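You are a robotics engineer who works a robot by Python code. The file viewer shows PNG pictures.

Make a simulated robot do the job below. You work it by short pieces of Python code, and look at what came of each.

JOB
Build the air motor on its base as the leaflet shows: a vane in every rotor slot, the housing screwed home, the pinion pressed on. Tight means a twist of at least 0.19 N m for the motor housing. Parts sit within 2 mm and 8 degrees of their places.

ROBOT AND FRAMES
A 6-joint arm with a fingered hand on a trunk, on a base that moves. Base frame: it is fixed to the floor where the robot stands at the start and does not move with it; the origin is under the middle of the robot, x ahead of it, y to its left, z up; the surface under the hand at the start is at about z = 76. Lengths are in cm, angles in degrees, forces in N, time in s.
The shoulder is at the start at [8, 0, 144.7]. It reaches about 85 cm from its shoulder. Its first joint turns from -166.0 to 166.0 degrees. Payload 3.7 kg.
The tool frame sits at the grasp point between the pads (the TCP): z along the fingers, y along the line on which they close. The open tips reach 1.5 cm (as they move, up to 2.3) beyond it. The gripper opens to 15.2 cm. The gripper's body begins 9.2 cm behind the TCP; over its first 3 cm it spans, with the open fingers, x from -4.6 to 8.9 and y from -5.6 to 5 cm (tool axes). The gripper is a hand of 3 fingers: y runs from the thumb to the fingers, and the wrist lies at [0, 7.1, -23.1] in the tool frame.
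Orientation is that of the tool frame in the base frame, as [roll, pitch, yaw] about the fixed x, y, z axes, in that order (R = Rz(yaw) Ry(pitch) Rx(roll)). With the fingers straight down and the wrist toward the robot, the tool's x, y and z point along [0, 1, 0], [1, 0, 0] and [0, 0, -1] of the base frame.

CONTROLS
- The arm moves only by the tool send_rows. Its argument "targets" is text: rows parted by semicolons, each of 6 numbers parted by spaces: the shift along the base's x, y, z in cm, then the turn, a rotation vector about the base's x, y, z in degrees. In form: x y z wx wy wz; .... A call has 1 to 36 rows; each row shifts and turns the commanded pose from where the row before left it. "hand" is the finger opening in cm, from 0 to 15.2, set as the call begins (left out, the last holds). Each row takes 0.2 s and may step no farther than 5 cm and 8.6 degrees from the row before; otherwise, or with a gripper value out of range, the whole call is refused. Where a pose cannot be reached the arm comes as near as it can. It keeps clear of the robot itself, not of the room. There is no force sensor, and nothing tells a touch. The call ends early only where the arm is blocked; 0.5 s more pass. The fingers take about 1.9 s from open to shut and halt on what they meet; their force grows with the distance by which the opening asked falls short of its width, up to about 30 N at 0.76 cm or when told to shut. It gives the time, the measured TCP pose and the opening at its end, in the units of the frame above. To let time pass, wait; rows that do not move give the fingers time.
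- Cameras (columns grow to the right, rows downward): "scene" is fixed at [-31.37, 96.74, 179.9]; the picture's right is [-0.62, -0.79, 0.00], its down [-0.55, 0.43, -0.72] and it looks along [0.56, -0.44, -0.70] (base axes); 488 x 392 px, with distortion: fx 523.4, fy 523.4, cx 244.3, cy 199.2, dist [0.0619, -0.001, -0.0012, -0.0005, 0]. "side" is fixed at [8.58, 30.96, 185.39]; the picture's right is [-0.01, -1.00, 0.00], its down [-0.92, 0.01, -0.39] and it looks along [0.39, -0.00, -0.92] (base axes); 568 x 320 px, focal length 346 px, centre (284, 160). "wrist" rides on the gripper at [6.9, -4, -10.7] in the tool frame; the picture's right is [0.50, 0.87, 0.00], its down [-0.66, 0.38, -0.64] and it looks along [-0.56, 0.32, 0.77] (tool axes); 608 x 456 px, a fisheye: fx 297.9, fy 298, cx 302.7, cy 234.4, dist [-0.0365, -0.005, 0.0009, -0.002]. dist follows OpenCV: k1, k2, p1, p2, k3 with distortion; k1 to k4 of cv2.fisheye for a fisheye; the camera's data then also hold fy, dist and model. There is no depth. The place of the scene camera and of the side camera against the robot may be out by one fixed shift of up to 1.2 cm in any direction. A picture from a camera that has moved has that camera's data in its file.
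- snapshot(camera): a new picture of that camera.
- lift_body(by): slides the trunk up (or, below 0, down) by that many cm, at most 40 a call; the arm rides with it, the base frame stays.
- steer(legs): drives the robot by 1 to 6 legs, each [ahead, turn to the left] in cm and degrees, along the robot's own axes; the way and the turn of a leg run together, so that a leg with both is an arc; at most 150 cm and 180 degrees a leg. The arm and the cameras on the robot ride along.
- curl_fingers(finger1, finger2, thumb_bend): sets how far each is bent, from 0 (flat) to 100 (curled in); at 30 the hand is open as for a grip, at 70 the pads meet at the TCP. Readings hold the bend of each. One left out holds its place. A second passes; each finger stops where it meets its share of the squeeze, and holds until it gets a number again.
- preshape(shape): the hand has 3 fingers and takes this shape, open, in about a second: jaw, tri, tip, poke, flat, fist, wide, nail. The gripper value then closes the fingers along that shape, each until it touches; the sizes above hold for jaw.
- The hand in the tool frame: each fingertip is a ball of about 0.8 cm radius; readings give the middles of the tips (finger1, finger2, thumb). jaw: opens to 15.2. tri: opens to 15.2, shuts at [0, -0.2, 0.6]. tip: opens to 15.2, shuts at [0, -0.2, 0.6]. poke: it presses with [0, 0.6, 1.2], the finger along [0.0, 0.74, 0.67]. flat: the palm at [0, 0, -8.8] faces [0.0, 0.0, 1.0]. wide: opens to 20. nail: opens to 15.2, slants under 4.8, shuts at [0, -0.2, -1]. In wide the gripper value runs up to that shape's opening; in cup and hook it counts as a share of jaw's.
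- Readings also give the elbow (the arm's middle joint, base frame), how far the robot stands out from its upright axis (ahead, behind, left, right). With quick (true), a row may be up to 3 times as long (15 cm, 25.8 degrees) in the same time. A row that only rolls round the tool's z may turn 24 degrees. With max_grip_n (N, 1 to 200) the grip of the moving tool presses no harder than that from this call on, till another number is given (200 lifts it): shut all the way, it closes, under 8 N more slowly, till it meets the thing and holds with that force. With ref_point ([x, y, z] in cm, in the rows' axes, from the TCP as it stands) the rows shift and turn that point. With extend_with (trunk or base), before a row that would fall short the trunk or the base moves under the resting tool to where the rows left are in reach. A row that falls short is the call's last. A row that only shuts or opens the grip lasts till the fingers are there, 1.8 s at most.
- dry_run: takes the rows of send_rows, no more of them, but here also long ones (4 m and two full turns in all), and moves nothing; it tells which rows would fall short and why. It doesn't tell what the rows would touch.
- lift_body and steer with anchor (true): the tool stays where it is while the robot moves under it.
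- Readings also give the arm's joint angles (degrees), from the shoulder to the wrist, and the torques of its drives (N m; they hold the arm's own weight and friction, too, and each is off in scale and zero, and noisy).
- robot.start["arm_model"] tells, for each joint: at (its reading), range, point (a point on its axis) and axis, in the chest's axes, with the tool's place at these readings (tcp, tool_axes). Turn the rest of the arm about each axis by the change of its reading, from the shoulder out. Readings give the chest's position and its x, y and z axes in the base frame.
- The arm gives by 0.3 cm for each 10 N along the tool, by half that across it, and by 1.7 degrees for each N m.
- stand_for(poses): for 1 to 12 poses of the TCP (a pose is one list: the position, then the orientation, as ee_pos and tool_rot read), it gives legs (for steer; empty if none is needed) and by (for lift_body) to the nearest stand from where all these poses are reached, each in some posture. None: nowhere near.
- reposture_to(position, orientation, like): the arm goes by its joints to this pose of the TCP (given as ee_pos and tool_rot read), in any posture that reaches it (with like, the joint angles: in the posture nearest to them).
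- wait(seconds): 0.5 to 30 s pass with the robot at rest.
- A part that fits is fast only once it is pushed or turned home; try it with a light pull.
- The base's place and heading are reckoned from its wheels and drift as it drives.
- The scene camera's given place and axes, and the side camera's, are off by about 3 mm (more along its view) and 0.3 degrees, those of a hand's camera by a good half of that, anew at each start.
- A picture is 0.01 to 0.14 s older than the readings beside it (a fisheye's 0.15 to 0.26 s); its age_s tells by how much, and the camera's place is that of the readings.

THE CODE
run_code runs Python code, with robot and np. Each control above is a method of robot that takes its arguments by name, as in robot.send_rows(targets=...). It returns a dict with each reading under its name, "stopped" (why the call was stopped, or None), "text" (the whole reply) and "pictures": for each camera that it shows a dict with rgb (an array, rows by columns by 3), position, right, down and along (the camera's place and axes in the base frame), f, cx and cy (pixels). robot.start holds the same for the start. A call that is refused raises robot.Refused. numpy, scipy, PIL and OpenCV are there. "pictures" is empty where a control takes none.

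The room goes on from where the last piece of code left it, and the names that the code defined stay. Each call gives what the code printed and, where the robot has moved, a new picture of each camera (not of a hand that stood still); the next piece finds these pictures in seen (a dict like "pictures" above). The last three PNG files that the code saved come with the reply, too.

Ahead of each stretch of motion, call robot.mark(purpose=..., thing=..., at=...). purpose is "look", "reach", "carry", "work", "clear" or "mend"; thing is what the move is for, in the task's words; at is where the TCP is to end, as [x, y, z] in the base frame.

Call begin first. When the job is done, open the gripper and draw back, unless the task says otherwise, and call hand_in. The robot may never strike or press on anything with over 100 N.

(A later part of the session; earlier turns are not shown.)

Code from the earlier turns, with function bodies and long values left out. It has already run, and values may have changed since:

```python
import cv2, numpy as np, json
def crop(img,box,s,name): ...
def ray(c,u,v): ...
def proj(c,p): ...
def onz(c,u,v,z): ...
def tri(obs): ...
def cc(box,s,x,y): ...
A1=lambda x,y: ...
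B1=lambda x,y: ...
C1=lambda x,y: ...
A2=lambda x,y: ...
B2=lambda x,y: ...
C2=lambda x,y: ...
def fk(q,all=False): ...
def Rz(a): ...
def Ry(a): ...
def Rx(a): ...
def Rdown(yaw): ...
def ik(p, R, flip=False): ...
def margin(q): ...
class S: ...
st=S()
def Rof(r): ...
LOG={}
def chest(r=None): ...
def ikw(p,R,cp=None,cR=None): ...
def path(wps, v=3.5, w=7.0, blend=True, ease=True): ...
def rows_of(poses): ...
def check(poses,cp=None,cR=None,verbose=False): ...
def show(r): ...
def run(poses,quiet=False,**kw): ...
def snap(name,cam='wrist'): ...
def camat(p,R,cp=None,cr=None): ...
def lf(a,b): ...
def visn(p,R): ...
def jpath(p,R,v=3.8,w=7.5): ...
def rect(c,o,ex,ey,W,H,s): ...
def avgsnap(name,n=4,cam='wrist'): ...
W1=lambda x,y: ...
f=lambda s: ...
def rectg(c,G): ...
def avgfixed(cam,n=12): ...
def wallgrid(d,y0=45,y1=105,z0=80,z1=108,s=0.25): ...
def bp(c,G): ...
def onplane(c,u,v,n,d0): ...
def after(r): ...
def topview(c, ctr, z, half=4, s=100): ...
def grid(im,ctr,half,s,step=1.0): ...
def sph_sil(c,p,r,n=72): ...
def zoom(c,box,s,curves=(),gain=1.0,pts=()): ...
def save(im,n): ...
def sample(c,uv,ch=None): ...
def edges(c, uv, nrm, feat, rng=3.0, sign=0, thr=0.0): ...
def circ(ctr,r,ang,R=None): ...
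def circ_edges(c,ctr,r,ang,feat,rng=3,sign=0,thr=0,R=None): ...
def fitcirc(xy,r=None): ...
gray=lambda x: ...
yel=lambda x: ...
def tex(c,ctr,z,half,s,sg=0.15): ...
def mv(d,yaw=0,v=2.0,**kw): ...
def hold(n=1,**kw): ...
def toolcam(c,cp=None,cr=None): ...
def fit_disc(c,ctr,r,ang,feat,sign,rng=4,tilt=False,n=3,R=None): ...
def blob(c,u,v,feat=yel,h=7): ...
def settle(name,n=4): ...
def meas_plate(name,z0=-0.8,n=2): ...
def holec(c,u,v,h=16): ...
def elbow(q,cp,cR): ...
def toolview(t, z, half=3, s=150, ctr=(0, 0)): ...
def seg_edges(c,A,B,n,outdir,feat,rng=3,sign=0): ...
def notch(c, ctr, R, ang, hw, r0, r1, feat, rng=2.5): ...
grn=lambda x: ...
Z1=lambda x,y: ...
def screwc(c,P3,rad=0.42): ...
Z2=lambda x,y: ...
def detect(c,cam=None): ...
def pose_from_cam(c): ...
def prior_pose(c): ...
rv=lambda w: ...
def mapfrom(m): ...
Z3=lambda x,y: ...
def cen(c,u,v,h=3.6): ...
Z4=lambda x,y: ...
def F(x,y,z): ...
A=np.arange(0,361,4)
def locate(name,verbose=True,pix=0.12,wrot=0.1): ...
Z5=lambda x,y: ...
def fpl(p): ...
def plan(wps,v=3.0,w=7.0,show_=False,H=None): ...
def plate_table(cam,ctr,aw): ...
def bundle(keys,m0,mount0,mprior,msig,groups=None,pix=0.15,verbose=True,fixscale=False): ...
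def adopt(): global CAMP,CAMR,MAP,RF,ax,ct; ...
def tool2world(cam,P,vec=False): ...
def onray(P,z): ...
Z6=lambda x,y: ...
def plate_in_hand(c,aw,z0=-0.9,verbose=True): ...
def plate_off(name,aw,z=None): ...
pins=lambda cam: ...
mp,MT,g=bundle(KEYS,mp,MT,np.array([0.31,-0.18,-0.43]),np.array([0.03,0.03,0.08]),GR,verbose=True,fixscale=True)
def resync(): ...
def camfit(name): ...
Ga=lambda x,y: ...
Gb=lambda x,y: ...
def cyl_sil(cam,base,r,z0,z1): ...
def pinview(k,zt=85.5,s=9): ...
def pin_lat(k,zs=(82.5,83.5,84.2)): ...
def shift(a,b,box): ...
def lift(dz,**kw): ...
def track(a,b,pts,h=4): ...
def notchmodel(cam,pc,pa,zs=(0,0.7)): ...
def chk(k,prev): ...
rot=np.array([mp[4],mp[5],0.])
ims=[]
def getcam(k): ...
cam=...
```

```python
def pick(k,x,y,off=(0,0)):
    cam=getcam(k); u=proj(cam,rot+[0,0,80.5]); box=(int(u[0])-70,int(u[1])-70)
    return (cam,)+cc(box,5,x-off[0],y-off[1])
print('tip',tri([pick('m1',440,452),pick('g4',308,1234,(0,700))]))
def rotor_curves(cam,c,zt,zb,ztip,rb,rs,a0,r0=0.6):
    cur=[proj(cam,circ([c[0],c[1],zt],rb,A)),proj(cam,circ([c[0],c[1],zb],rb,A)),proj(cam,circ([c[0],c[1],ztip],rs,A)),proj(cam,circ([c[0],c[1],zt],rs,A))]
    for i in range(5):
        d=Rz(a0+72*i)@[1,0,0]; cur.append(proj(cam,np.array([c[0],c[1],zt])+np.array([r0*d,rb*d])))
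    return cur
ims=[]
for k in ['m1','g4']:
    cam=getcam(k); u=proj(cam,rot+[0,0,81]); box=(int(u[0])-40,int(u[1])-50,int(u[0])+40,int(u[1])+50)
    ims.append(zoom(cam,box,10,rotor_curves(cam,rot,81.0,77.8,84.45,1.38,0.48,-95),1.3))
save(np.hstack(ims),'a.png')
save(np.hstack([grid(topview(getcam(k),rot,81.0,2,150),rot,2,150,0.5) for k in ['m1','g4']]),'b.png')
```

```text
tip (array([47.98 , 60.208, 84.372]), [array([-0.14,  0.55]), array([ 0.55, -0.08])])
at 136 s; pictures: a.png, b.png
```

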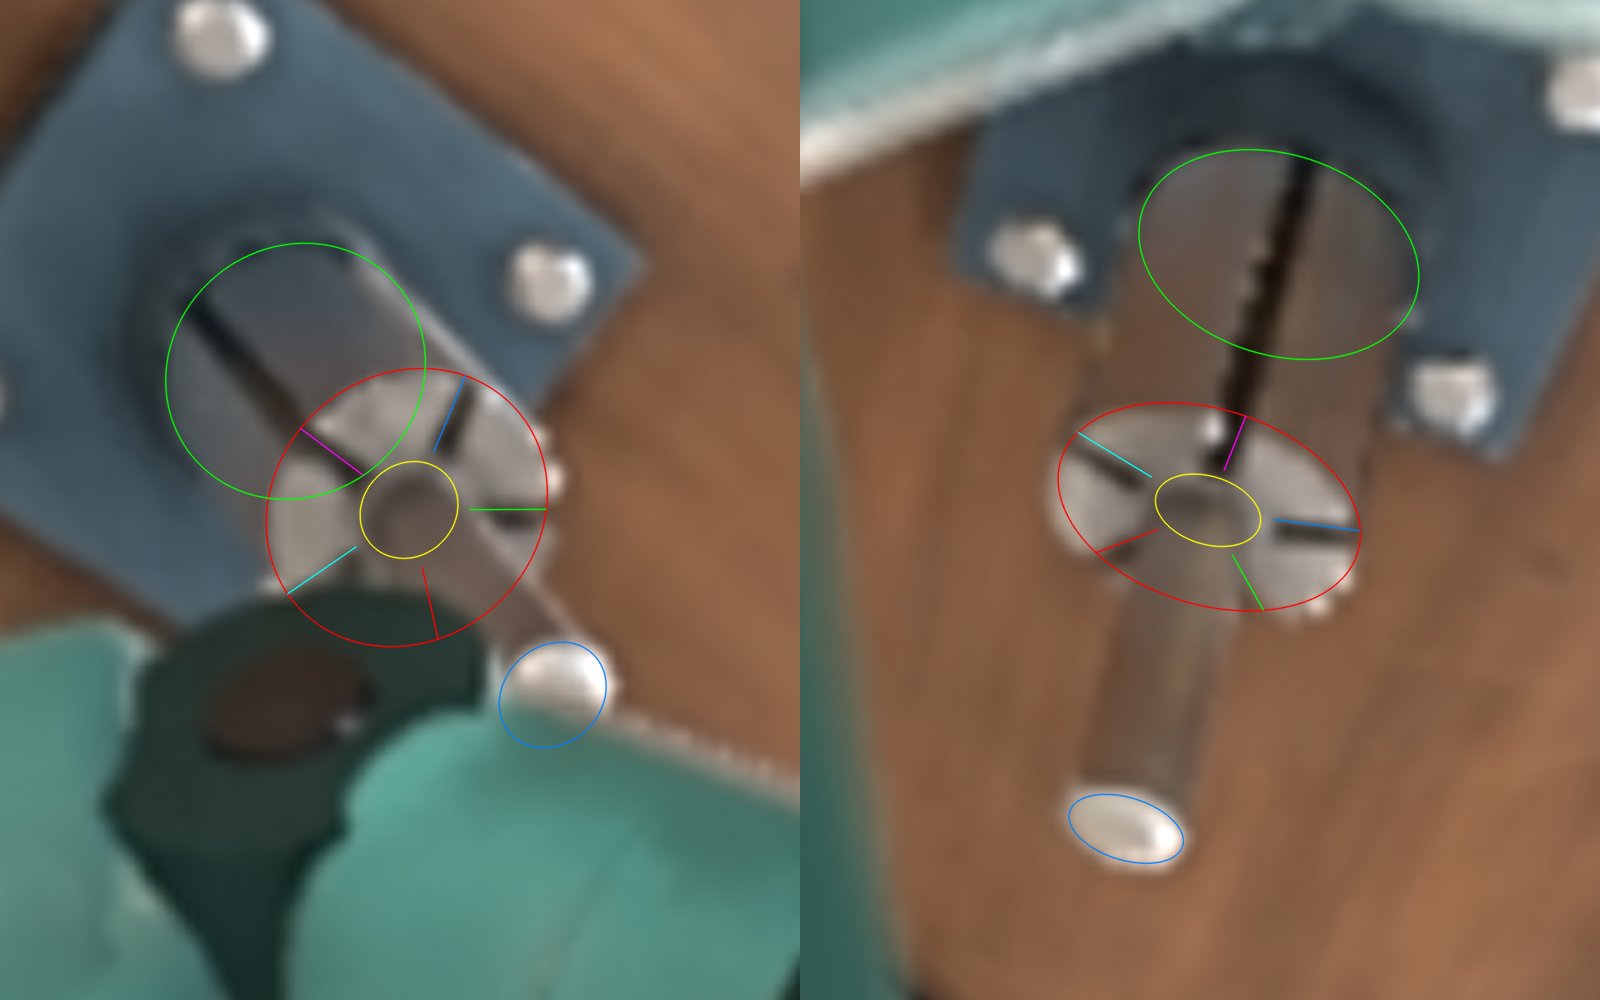

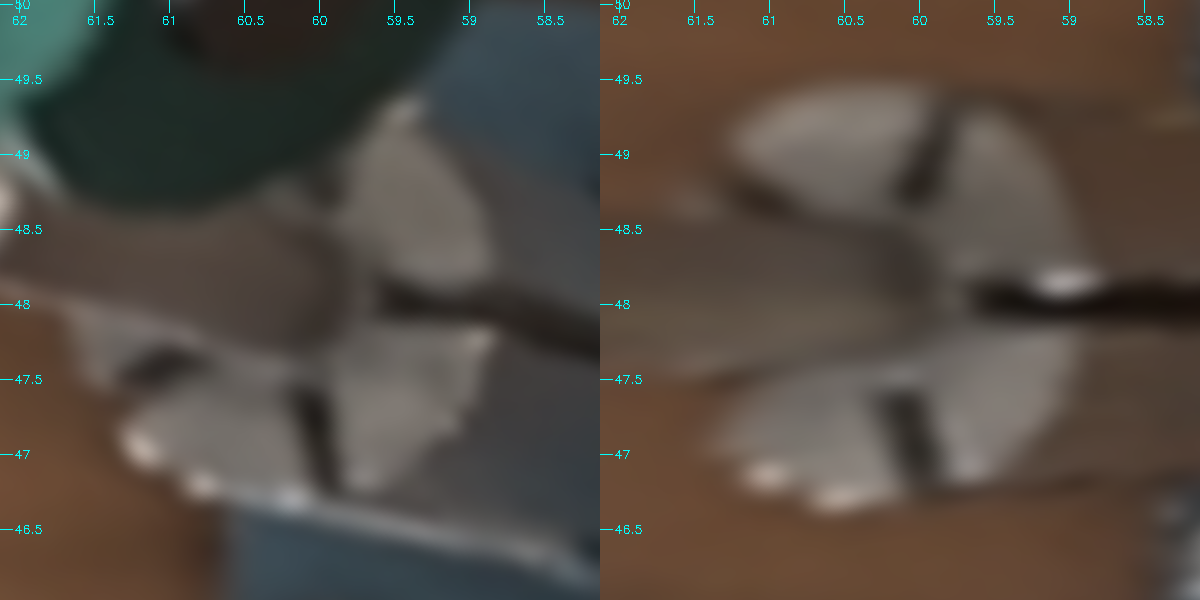

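```python
cyl=np.array([73.8,72.2,79.4])
ims=[]
for k,c in LOG.items():
    try: cam=getcam(k)
    except Exception as e: continue
    u=proj(cam,cyl); d=np.linalg.norm(cam['position']-cyl); v=(cyl-cam['position'])/d
    if 15<u[0]<595 and 15<u[1]<440 and v@cam['along']>0.3 and np.hypot(u[0]-302,u[1]-234)<310: print(k,np.round(u),round(d,1),np.round(cam['position'],1))
sc=avgfixed('scene',16)
a=grid(topview(sc,cyl,79.4,4,80),cyl,4,80)
save(a,'a.png')
c=LOG['leaf2']
save(np.hstack([zoom(c,(250,40,400,200),5,(),1.6)[::-1,::-1],zoom(c,(60,0,210,160),5,(),1.6)[::-1,::-1]]),'b.png')
```

```text
leaf [477. 272.] 66.2 [ 43.8  17.1 100.6]
leaf2 [483. 275.] 66.7 [ 44.1  16.3 100.5]
drive1 [467.  62.] 26.3 [ 62.2  61.8 100.6]
pB0 [365. 144.] 48.8 [ 81.5  53.1 123.6]
pB1 [419. 264.] 26.9 [81.8 53.2 96.7]
pB2 [438. 322.] 23.4 [81.8 53.2 90.5]
pB3 [447. 343.] 22.8 [82.  53.  88.7]
pB4 [445. 342.] 22.8 [81.9 53.  88.7]
pB5 [438. 320.] 23.5 [81.8 53.1 90.7]
pB6 [438. 320.] 23.5 [81.8 53.1 90.6]
pB7 [438. 320.] 23.5 [81.8 53.1 90.6]
pB8 [453. 342.] 23.4 [82.6 52.7 88.8]
pB9 [453. 342.] 23.4 [82.6 52.6 88.8]
pB10 [450. 339.] 23.5 [82.5 52.6 89.1]
pB11 [451. 344.] 23.4 [82.6 52.5 88.7]
pB12 [399. 340.] 23.8 [78.8 51.6 90.3]
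pB13 [415. 365.] 22.8 [79.5 51.8 87.8]
pB14 [417. 372.] 22.5 [79.6 51.9 87.2]
pB15 [413. 354.] 22.9 [79.5 52.  88.6]
pB16 [413. 356.] 23.0 [79.5 51.9 88.6]
pB17 [413. 356.] 23.0 [79.5 51.9 88.6]
pB18 [418. 373.] 22.3 [79.6 52.1 87. ]
pB19 [419. 374.] 22.3 [79.6 52.  86.9]
pB20 [417. 364.] 22.7 [79.7 52.  87.8]
pB21 [417. 364.] 22.7 [79.7 52.  87.8]
pB22 [417. 364.] 22.7 [79.7 52.  87.7]
m1 [374. 323.] 46.7 [ 43.6  46.3 103.9]
m2 [459. 346.] 48.3 [36.7 47.3 97.7]
m3 [463. 351.] 47.8 [36.9 47.1 96.6]
m4 [462. 359.] 47.5 [36.8 47.1 95.3]
m5 [462. 360.] 47.5 [36.8 47.1 95.2]
m6 [460. 351.] 47.9 [36.9 47.2 96.8]
m7 [460. 351.] 48.0 [36.8 47.2 96.9]
s2a [488. 353.] 55.0 [33.5 39.  96.9]
g4 [ 40. 264.] 45.6 [47.7 39.5 97.5]
g5 [ 40. 264.] 45.6 [47.7 39.5 97.6]
e1 [386. 428.] 54.4 [23.1 55.2 89.5]
e2 [387. 437.] 54.4 [22.8 55.1 87.4]
e3 [415. 435.] 53.7 [24.3 53.2 88. ]
e4 [398. 432.] 53.8 [24.4 53.2 88.6]
e5 [399. 437.] 53.7 [24.2 53.3 87.1]
e6 [399. 439.] 53.6 [24.2 53.4 86.8]
e7 [418. 431.] 66.2 [43.9 13.9 89.3]
e8 [419. 434.] 66.2 [43.9 13.8 88.5]
e9 [419. 436.] 66.2 [43.9 13.8 88.1]
e10 [419. 431.] 66.3 [44.  13.8 89.2]
at 136 s; pictures: a.png, b.png
```

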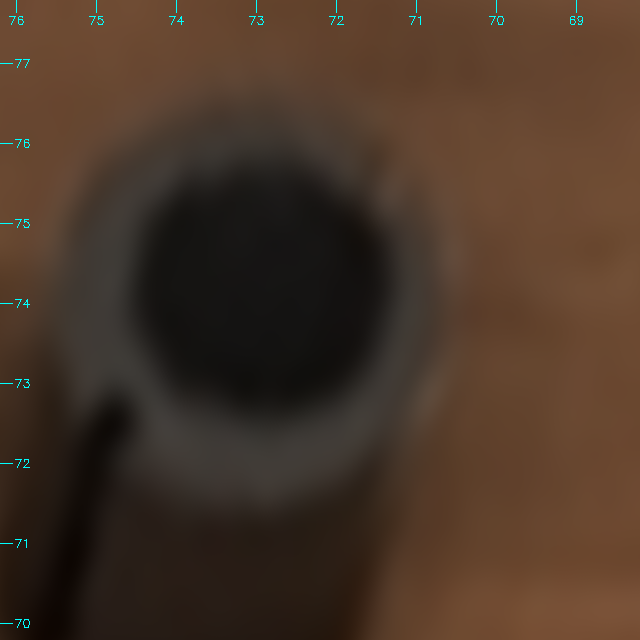

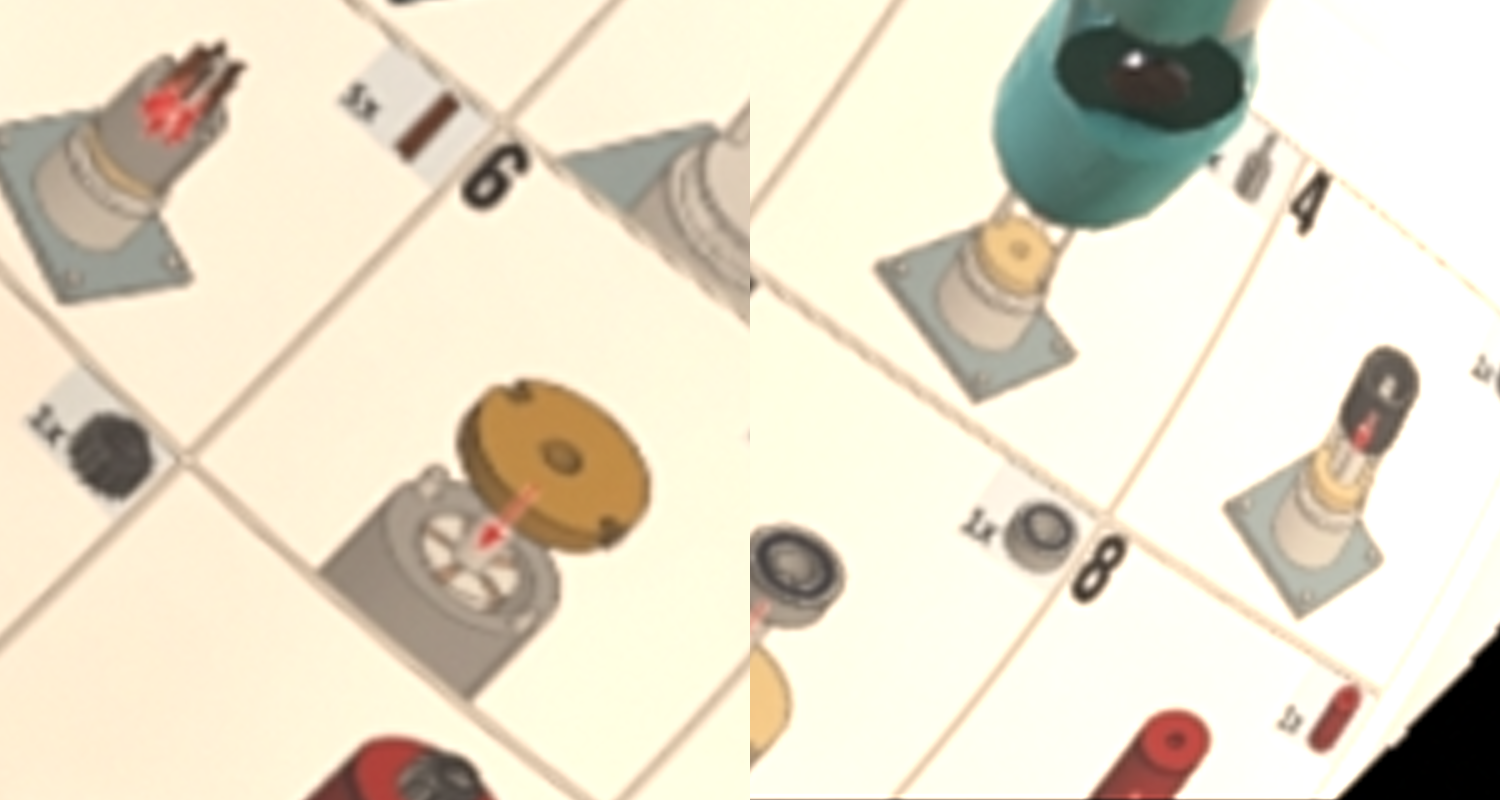

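```python
ims=[]
for k in ['drive1','pB0','pB1','pB2']:
    cam=getcam(k); ims.append(grid(topview(cam,cyl,79.45,3.5,90),cyl,3.5,90))
save(np.vstack([np.hstack(ims[:2]),np.hstack(ims[2:])]),'a.png')
```

```text
at 136 s; pictures: a.png
```

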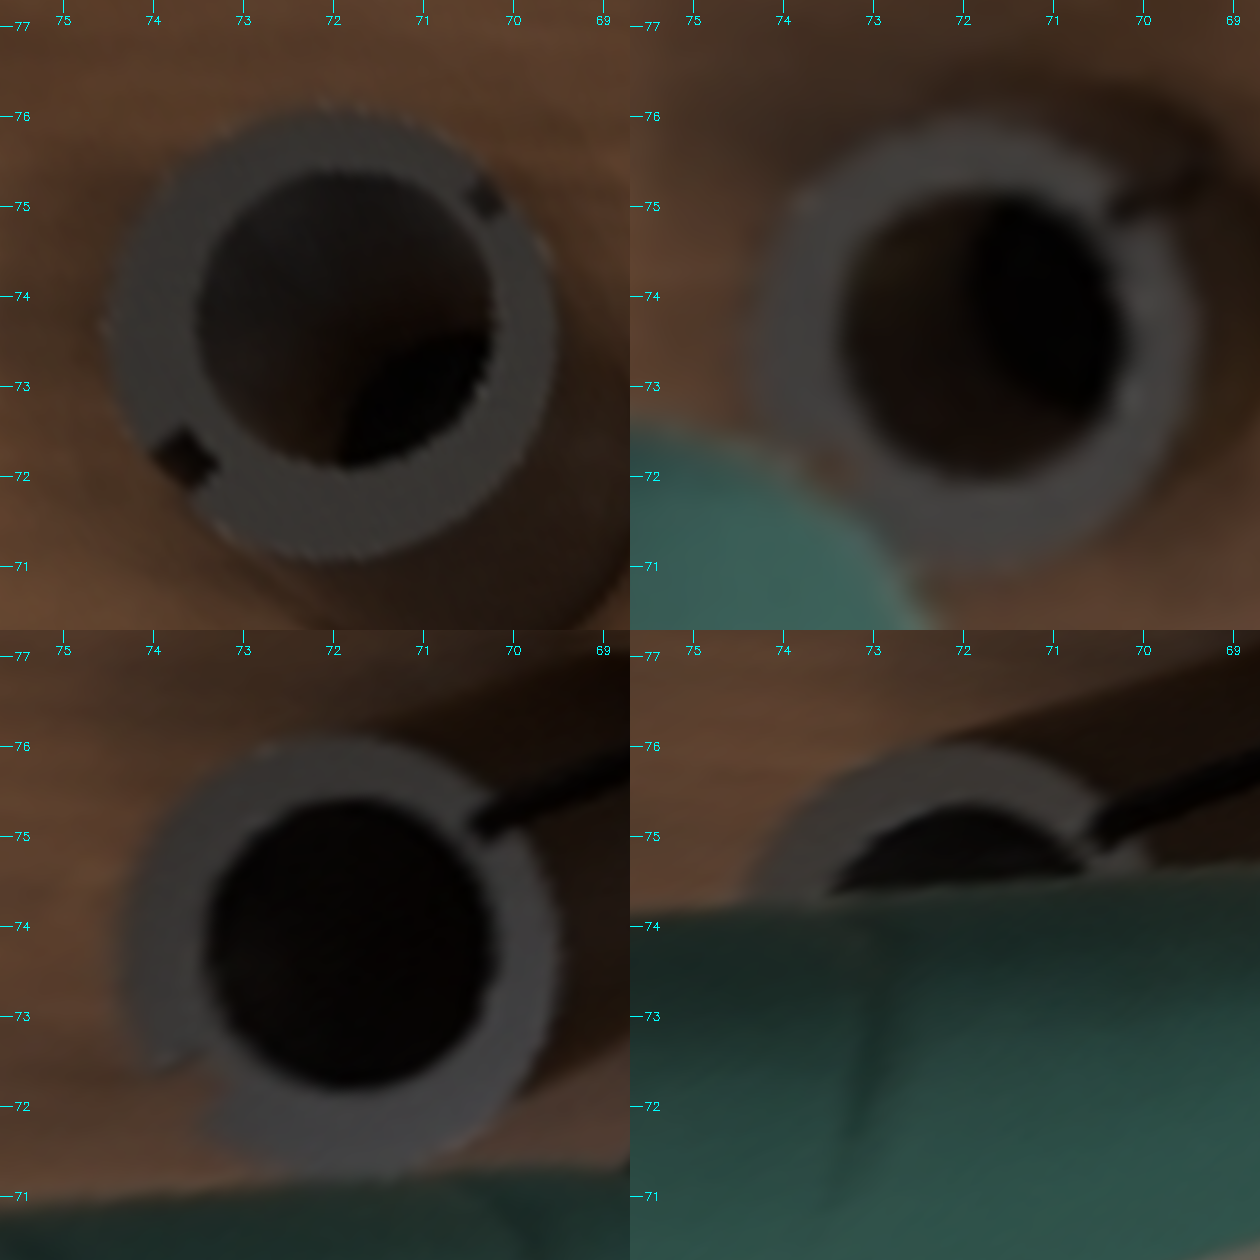

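```python
robot.mark(purpose='clear',thing='first end plate',at=[44.55,47.4,86.6])
p0=st.p.copy(); R=Rdown(22.3)
ps=[(p0,st.R)]+path([([p0[0],p0[1],86.6],R)],v=2.2)
r=run(ps,hand=5.3,max_grip_n=12)
robot.mark(purpose='reach',thing='rotor',at=[47.85,60.15,82.5])
ps=plan([([45.6,51.5,87.0],R),([47.7,59.0,86.2],R),([47.85,60.15,84.8],R),([47.85,60.15,82.7],R)],v=3.0)
r=run(ps)
c=settle('r1'); cam=locate('r1')
u=proj(cam,rot+[0,0,81.5]); box=(int(u[0])-70,int(u[1])-80,int(u[0])+70,int(u[1])+80)
save(zoom(cam,box,7,rotor_curves(cam,[48.0,60.18],81.1,77.7,84.4,1.4,0.47,-93),1.3),'a.png')
```

```text
t 138.4 stopped None pos [44.81, 47.5, 86.54] rot [179.9, 0.0, 22.1] w 5.22 bend [59.0, 59.0, 47.0]
  tips [[2.99, 1.66, -0.6], [-2.98, 1.72, -0.58], [-0.04, -3.58, -0.7]] q [72.4, -1.3, 0.0, 91.1, 36.9, -106.5, 69.1] tq [0.43, 7.16, -0.42, 4.61, 0.67, -0.12, -0.18] chest [15.67, 35.79, 147.42] [15.76, 35.79, 68.3]
  err [ 0.255  0.095 -0.06 ] [-0.093 -0.038 -0.2  ]
rows 7 min margin 9.4 at 0 max joint step 7.7 last q [ 50.166   8.529   0.     70.431  40.113 -84.261  79.658]
t 140.1 stopped None pos [48.28, 60.15, 82.83] rot [179.8, 0.0, 22.1] w 5.22 bend [59.0, 59.0, 47.0]
  tips [[2.99, 1.66, -0.6], [-2.98, 1.72, -0.58], [-0.04, -3.58, -0.7]] q [50.0, 9.1, 0.0, 70.0, 40.0, -84.3, 80.1] tq [0.61, 11.03, -0.34, 4.57, 0.97, -0.06, -0.17] chest [15.68, 35.78, 147.42] [15.76, 35.79, 68.3]
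  err [0.43 0.   0.13] [-0.185 -0.076 -0.2  ]
r1 n 8 rms 0.23 d [-0.174 -0.058 -0.055 -0.093 -0.075 -0.012] fit [48.161 60.134 82.837] fit-cmd [ 0.311 -0.016  0.137] sd [0.009 0.01  0.015]
at 141 s; pictures: scene, wrist, side, a.png
```

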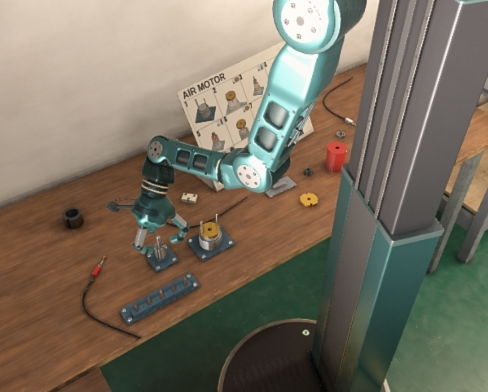

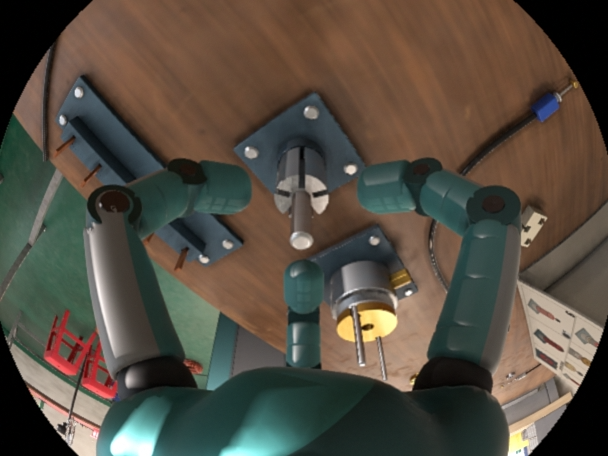

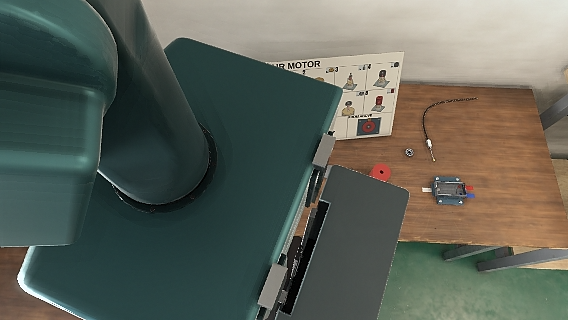

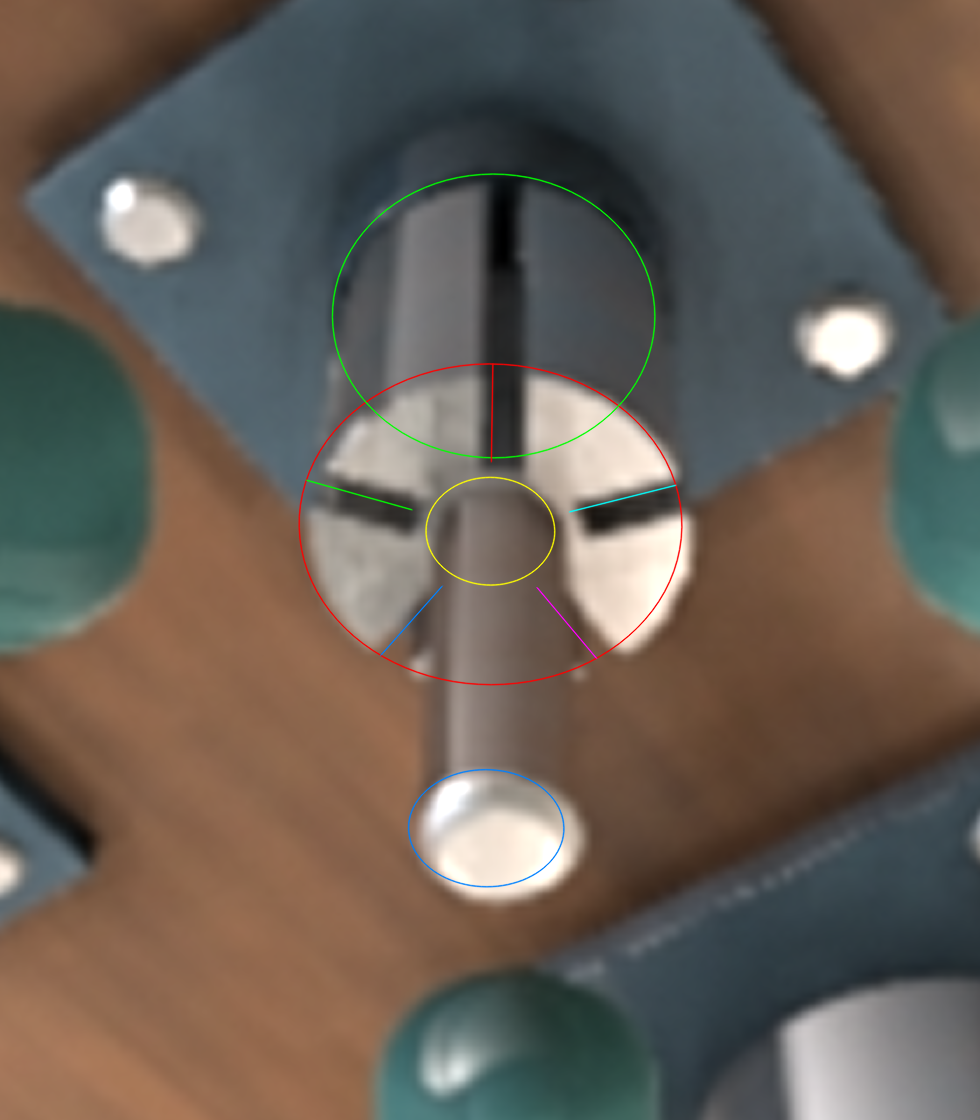

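```python
cam=LOG['r1']['cam']
def sil_lat(cam,c,r,z0,z1,feat=gray,sign=0,rng=2.5,n=10):
    c=np.array([c[0],c[1],0.]); d=c[:2]-cam['position'][:2]; D=np.linalg.norm(d); d/=D; nn=np.array([-d[1],d[0],0]); o=[]
    for sg in (1,-1):
        e,s_,ok=seg_edges(cam,c+[0,0,z0]+sg*r*nn,c+[0,0,z1]+sg*r*nn,n,nn*sg,feat,rng,sign)
        dd=ray(cam,e[:,0],e[:,1]); ang=np.arctan2(dd@nn,dd[:,:2]@d); o.append(np.median(ang))
    return D*np.tan((o[0]+o[1])/2),D*np.sin((o[0]-o[1])/2),nn
rb=lambda s:s[...,0]-s[...,2]
c0=np.array([48.06,60.13])
print('shaft',sil_lat(cam,c0,0.48,83.1,83.9,rb,1))
ang=np.r_[np.arange(-12,40,3),np.arange(62,112,3),np.arange(134,170,3),np.arange(-60,-30,3)]
e,s_,ok=circ_edges(cam,[c0[0],c0[1],81.1],1.4,ang,gray,3,-1)
for z in (81.0,81.1,81.2):
    print(z,fitcirc(onz(cam,e[ok,0],e[ok,1],z)[:,:2]))
e2,s_,ok2=circ_edges(cam,[c0[0],c0[1],84.42],0.47,np.arange(110,360,8),gray,3,-1)
for z in (84.3,84.4,84.5): print(z,fitcirc(onz(cam,e2[ok2,0],e2[ok2,1],z)[:,:2]))
u=proj(cam,rot+[0,0,81.5]); box=(int(u[0])-45,int(u[1])-70,int(u[0])+45,int(u[1])+55)
a=zoom(cam,box,9,rotor_curves(cam,c0,81.1,77.7,84.4,1.4,0.48,-93.2),1.3,pts=[e[ok],e2[ok2]])
u=proj(cam,F(0,0,81.4)); box=(int(u[0])-60,int(u[1])-70,int(u[0])+60,int(u[1])+55)
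b=zoom(cam,box,9,[proj(cam,circ(F(0,0,81.4),2.5,A)),proj(cam,circ(F(0,0,81.4),0.52,A)),proj(cam,circ(F(0,2.2,85.5),0.3,A)),proj(cam,circ(F(0,-2.3,85.5),0.2,A))],1.0)
save(np.hstack([a,b]),'a.png')
```

```text
shaft (np.float64(-0.04021939191047999), np.float64(0.4406176515969416), array([ 0.783, -0.622,  0.   ]))
81.0 (array([47.965, 60.025,  1.408]), np.float64(0.007048440003539547))
81.1 (array([48.006, 60.076,  1.397]), np.float64(0.006992394273748204))
81.2 (array([48.047, 60.128,  1.386]), np.float64(0.006936380238562023))
84.3 (array([47.967, 59.999,  0.497]), np.float64(0.006272437047697699))
84.4 (array([48.022, 60.068,  0.492]), np.float64(0.006211141010008886))
84.5 (array([48.076, 60.137,  0.487]), np.float64(0.0061497525996303815))
at 141 s; pictures: a.png
```

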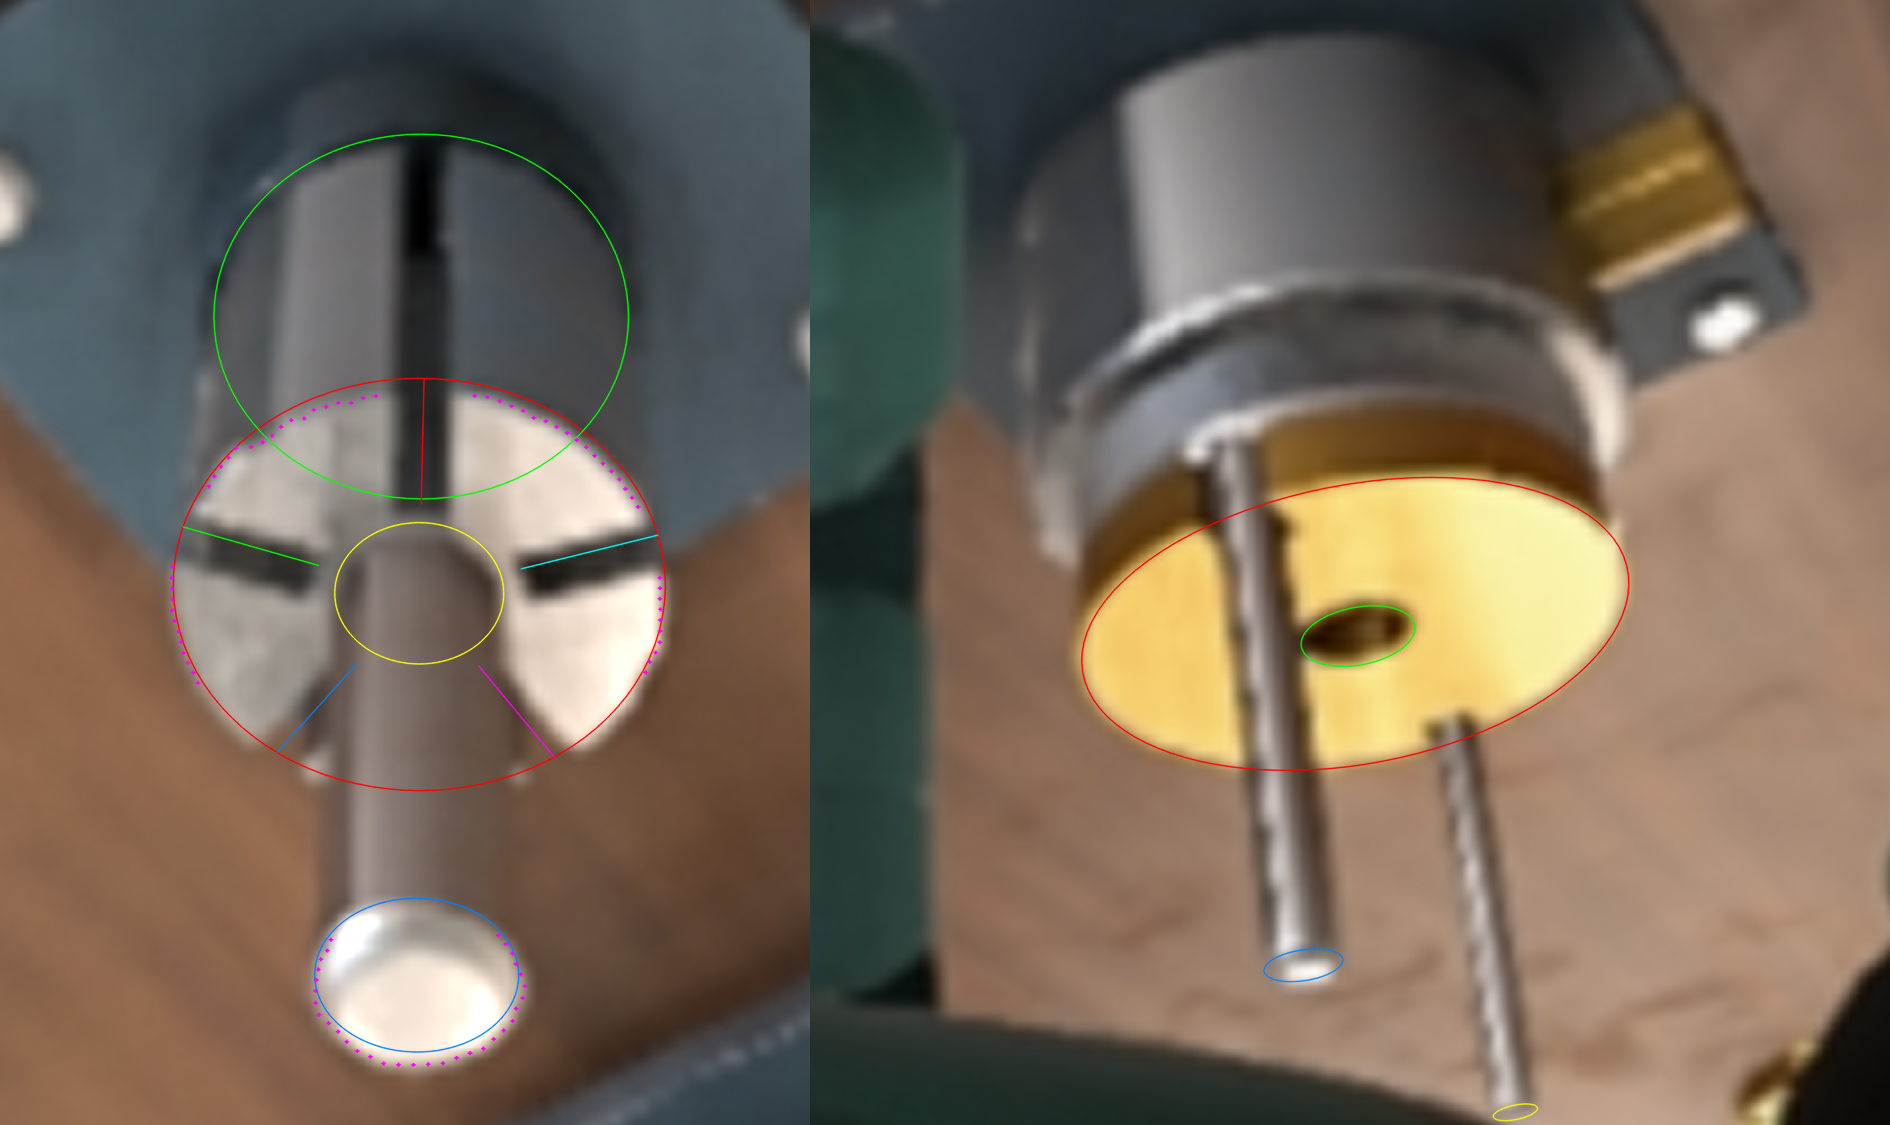

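```python
rot=np.array([48.04,60.12,0.])
p=st.p+[-0.14,0.0,-0.4]
r=run([(p,st.R)]*2,hand=2.0,max_grip_n=12)
r=hold(1,hand=0,max_grip_n=12)
c=settle('r2'); cam=locate('r2')
u=proj(cam,rot+[0,0,81.5]); box=(int(u[0])-70,int(u[1])-80,int(u[0])+70,int(u[1])+80)
save(zoom(cam,box,7,rotor_curves(cam,rot,81.18,77.8,84.46,1.39,0.49,-93.2),1.3),'a.png')
```

```text
t 141.4 stopped None pos [47.94, 60.04, 82.48] rot [179.9, -0.1, 22.1] w 2.84 bend [69.0, 69.0, 55.0]
  tips [[1.94, 1.14, -0.96], [-1.94, 1.07, -1.08], [-0.01, -2.22, -1.05]] q [50.1, 9.0, 0.0, 69.2, 40.1, -83.5, 79.4] tq [0.04, 10.59, -0.32, 4.83, 0.8, -0.11, -0.13] chest [15.69, 35.66, 147.34] [15.76, 35.79, 68.3]
  err [ 0.23 -0.11  0.18] [-0.055 -0.13  -0.2  ]
t 143.1 stopped None pos [48.08, 60.07, 82.28] rot [179.8, 0.0, 22.1] w 0.69 bend [74.0, 74.0, 60.0]
  tips [[1.01, 0.5, -1.0], [-0.92, 0.45, -1.05], [0.02, -1.2, -1.09]] q [50.1, 9.0, 0.0, 69.0, 40.1, -83.5, 79.3] tq [-0.25, 12.31, -0.31, 5.06, 1.06, -0.15, -0.1] chest [15.72, 35.68, 147.34] [15.76, 35.79, 68.3]
  err [ 0.37 -0.08 -0.02] [-0.185 -0.076 -0.2  ]
r2 n 8 rms 0.31 d [-0.18  -0.088  0.006  0.03  -0.001 -0.054] fit [47.994 60.056 82.307] fit-cmd [ 0.284 -0.094  0.007] sd [0.009 0.011 0.016]
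at 144 s; pictures: scene, wrist, side, a.png
```

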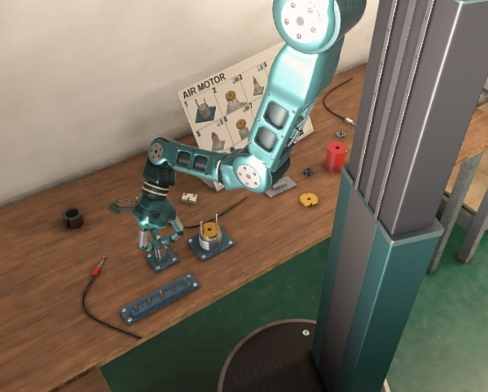

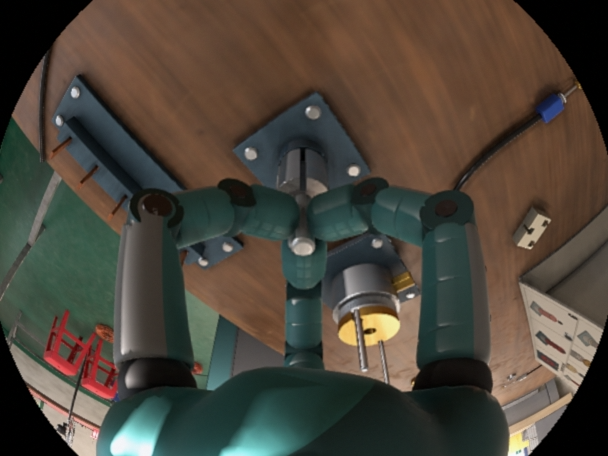

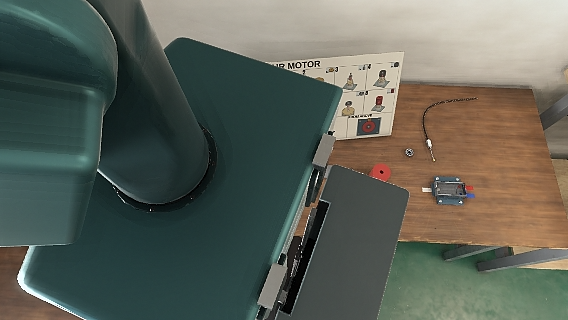

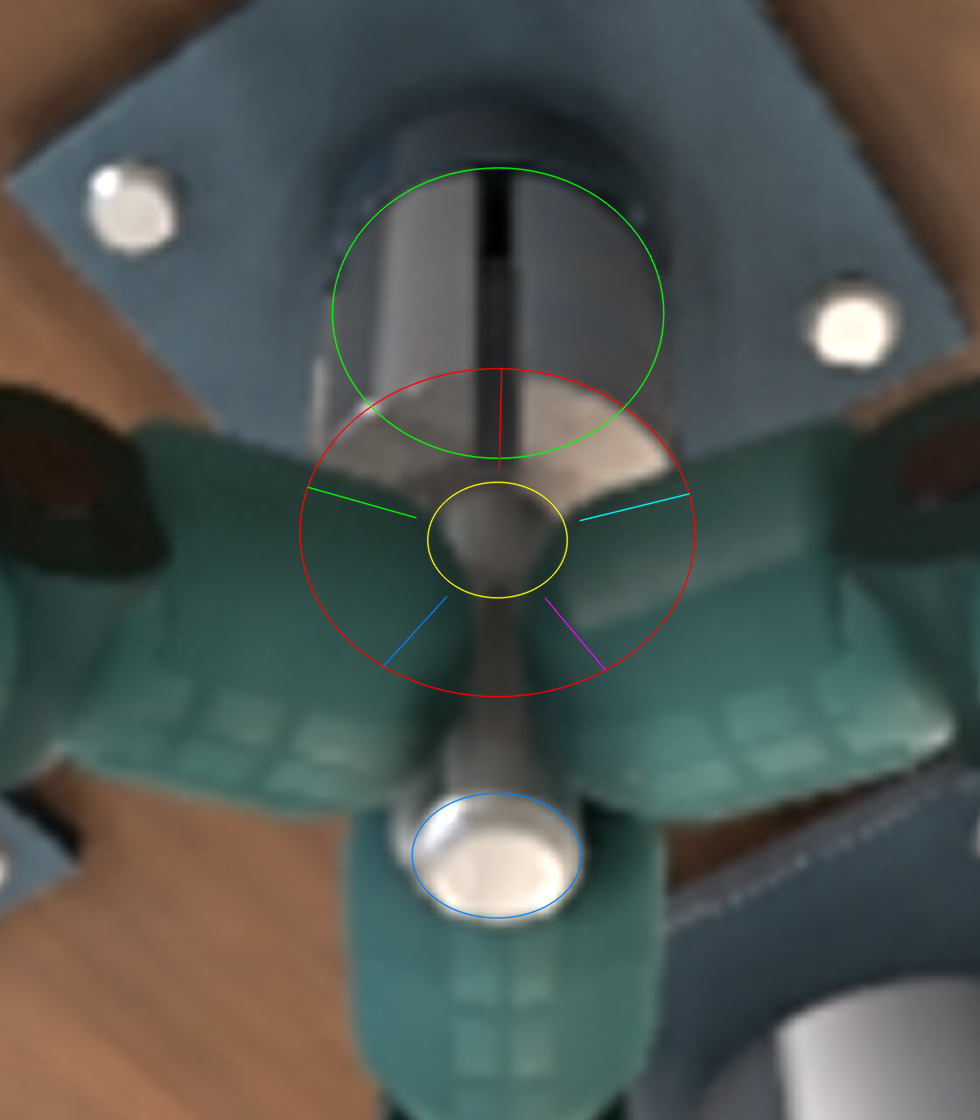

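```python
robot.mark(purpose='carry',thing='rotor',at=[44.55,47.4,85.9])
r=mv([0.03,0.05,0.6],v=0.3)
c=settle('r3'); cam=locate('r3')
print('tip',shift('r2','r3',(287,234,318,256)),'body',shift('r2','r3',(284,150,322,185)))
box=(232,120,372,280)
save(np.hstack([zoom(LOG[k],box,6,(),1.4) for k in ('r2','r3')]),'a.png')
```

```text
t 144.9 stopped None pos [47.91, 60.34, 82.83] rot [179.8, 0.0, 22.1] w 0.68 bend [74.0, 74.0, 60.0]
  tips [[1.01, 0.5, -1.0], [-0.92, 0.45, -1.05], [0.02, -1.2, -1.09]] q [49.8, 8.7, 0.0, 70.8, 40.0, -84.4, 80.5] tq [0.15, 11.38, -0.41, 5.26, 1.09, -0.25, -0.08] chest [15.71, 35.67, 147.34] [15.76, 35.79, 68.3]
  err [ 0.17  0.14 -0.07] [-0.185 -0.076 -0.2  ]
r3 n 9 rms 0.56 d [-0.026 -0.213 -0.024 -0.008 -0.01  -0.072] fit [47.971 60.181 82.905] fit-cmd [ 0.231 -0.019  0.005] sd [0.009 0.011 0.018]
tip [-0.08  0.04] body [0.07 0.25]
at 145 s; pictures: scene, wrist, side, a.png
```

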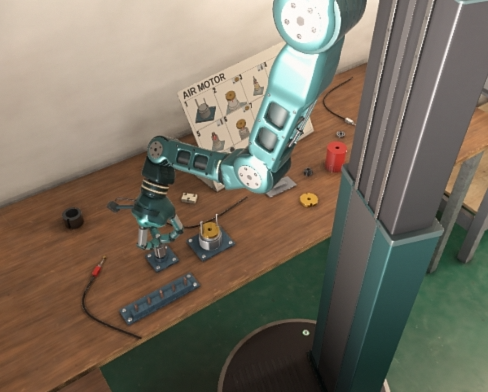

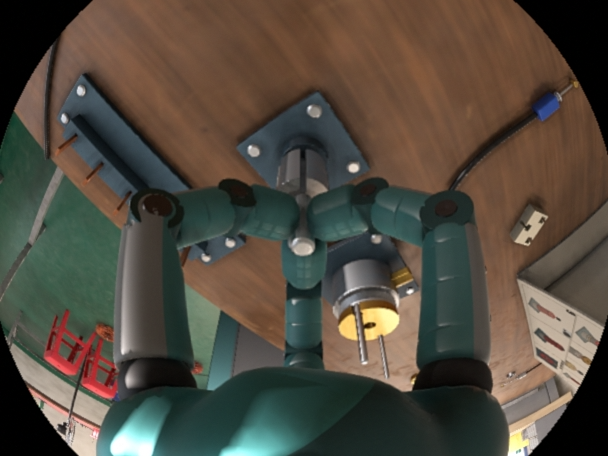

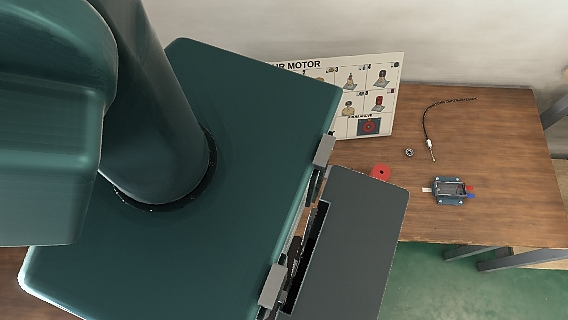

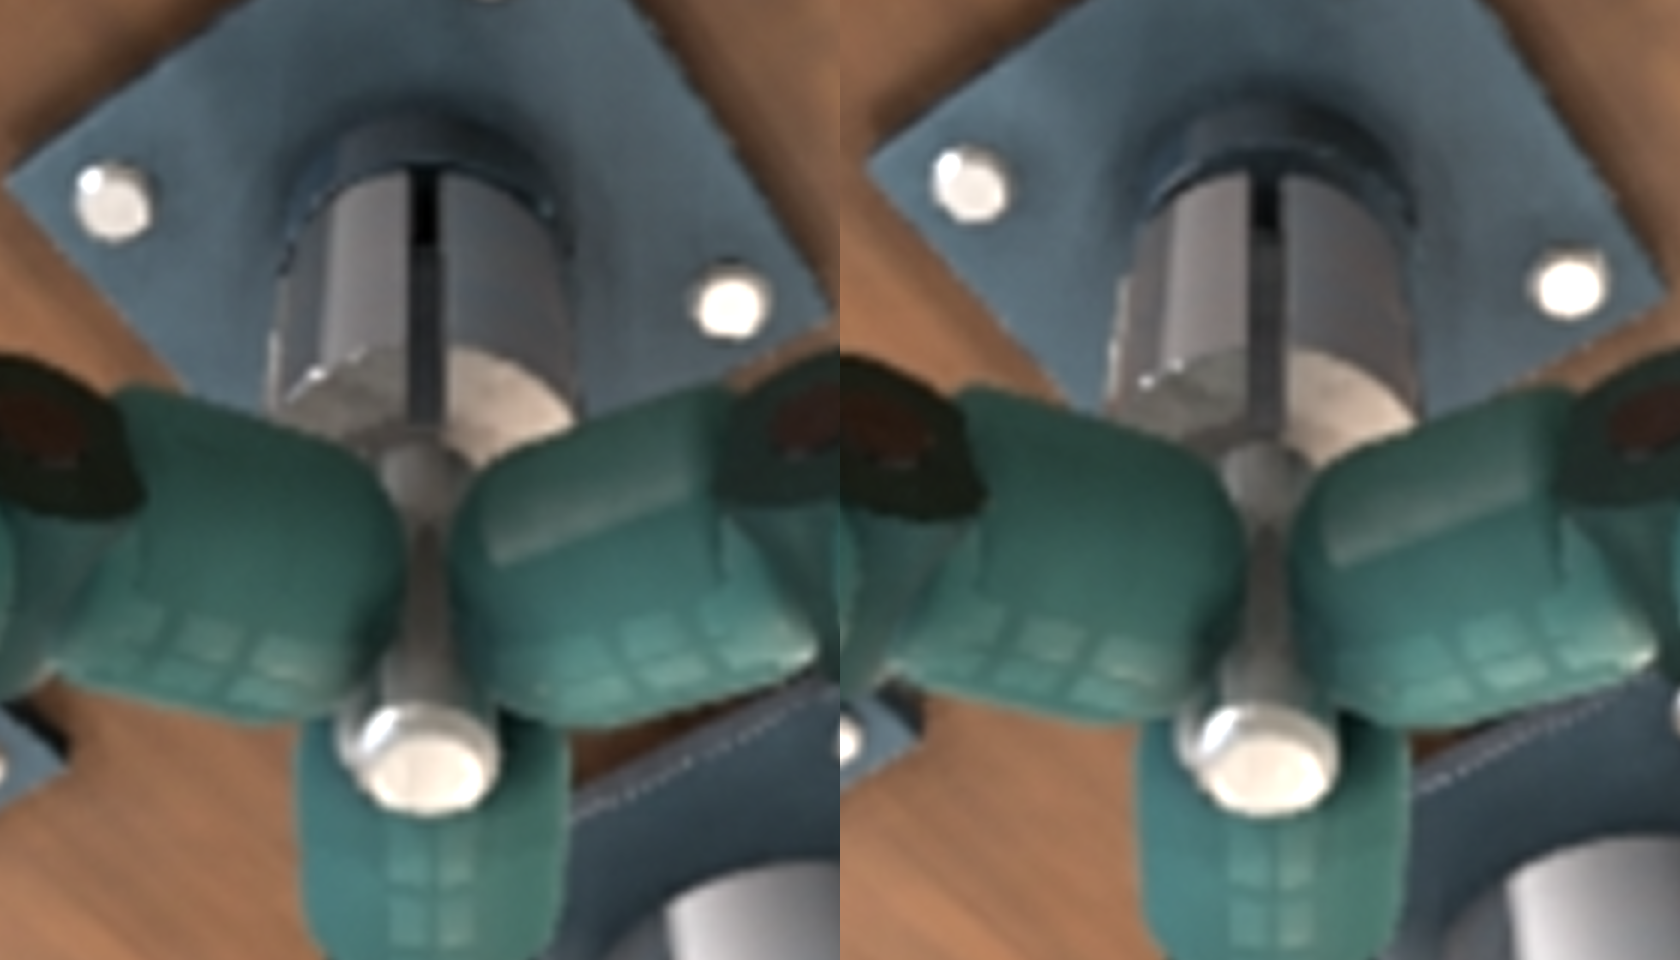

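```python
R=st.R; p0=st.p.copy()
ps=path([([p0[0],p0[1],84.6],R),([48.3,58.0,87.0],R),([49.0,51.0,87.6],R),([48.6,47.9,87.6],R),([47.3,47.2,87.5],R)],v=2.0)
st_p=st.p.copy(); st.p=ps[-1][0]; ps2=path([([44.58,47.37,87.2],R),([44.58,47.37,86.95],R)],v=0.9); st.p=st_p
ps=ps[:-1]+[ps[-1]]+ps2
print(check(ps),len(ps))
r=run(ps)
c=settle('r4'); cam=locate('r4')
print('tip',shift('r2','r4',(287,234,318,256)),'body',shift('r2','r4',(284,150,322,185)))
box=(232,110,372,280)
save(np.hstack([zoom(LOG['r2'],box,6,(),1.4),zoom(cam,box,6,[proj(cam,circ(F(0,0,81.4),2.5,A)),proj(cam,circ(F(0,0,81.4),0.52,A))],1.4)]),'a.png')
```

```text
7.02618757748769 15
t 148.7 stopped None pos [44.91, 47.38, 87.11] rot [179.8, 0.0, 22.1] w 0.67 bend [74.0, 74.0, 93.0]
  tips [[0.9, 0.42, -1.15], [-0.92, 0.45, -1.05], [-0.01, -1.16, -1.14]] q [72.8, -1.3, 0.0, 92.1, 36.9, -107.5, 69.4] tq [-0.3, 8.09, -0.29, 4.9, 0.94, -0.15, -0.11] chest [15.72, 35.66, 147.34] [15.76, 35.79, 68.3]
  err [0.33 0.01 0.16] [-0.185 -0.076 -0.2  ]
r4 n 6 rms 0.15 d [-0.171 -0.152 -0.171  0.114  0.084 -0.116] fit [44.815 47.302 86.931] fit-cmd [ 0.235 -0.068 -0.019] sd [0.018 0.02  0.018]
tip [ 0.72 -0.05] body [-1.56  0.05]
at 149 s; pictures: scene, wrist, side, a.png
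```

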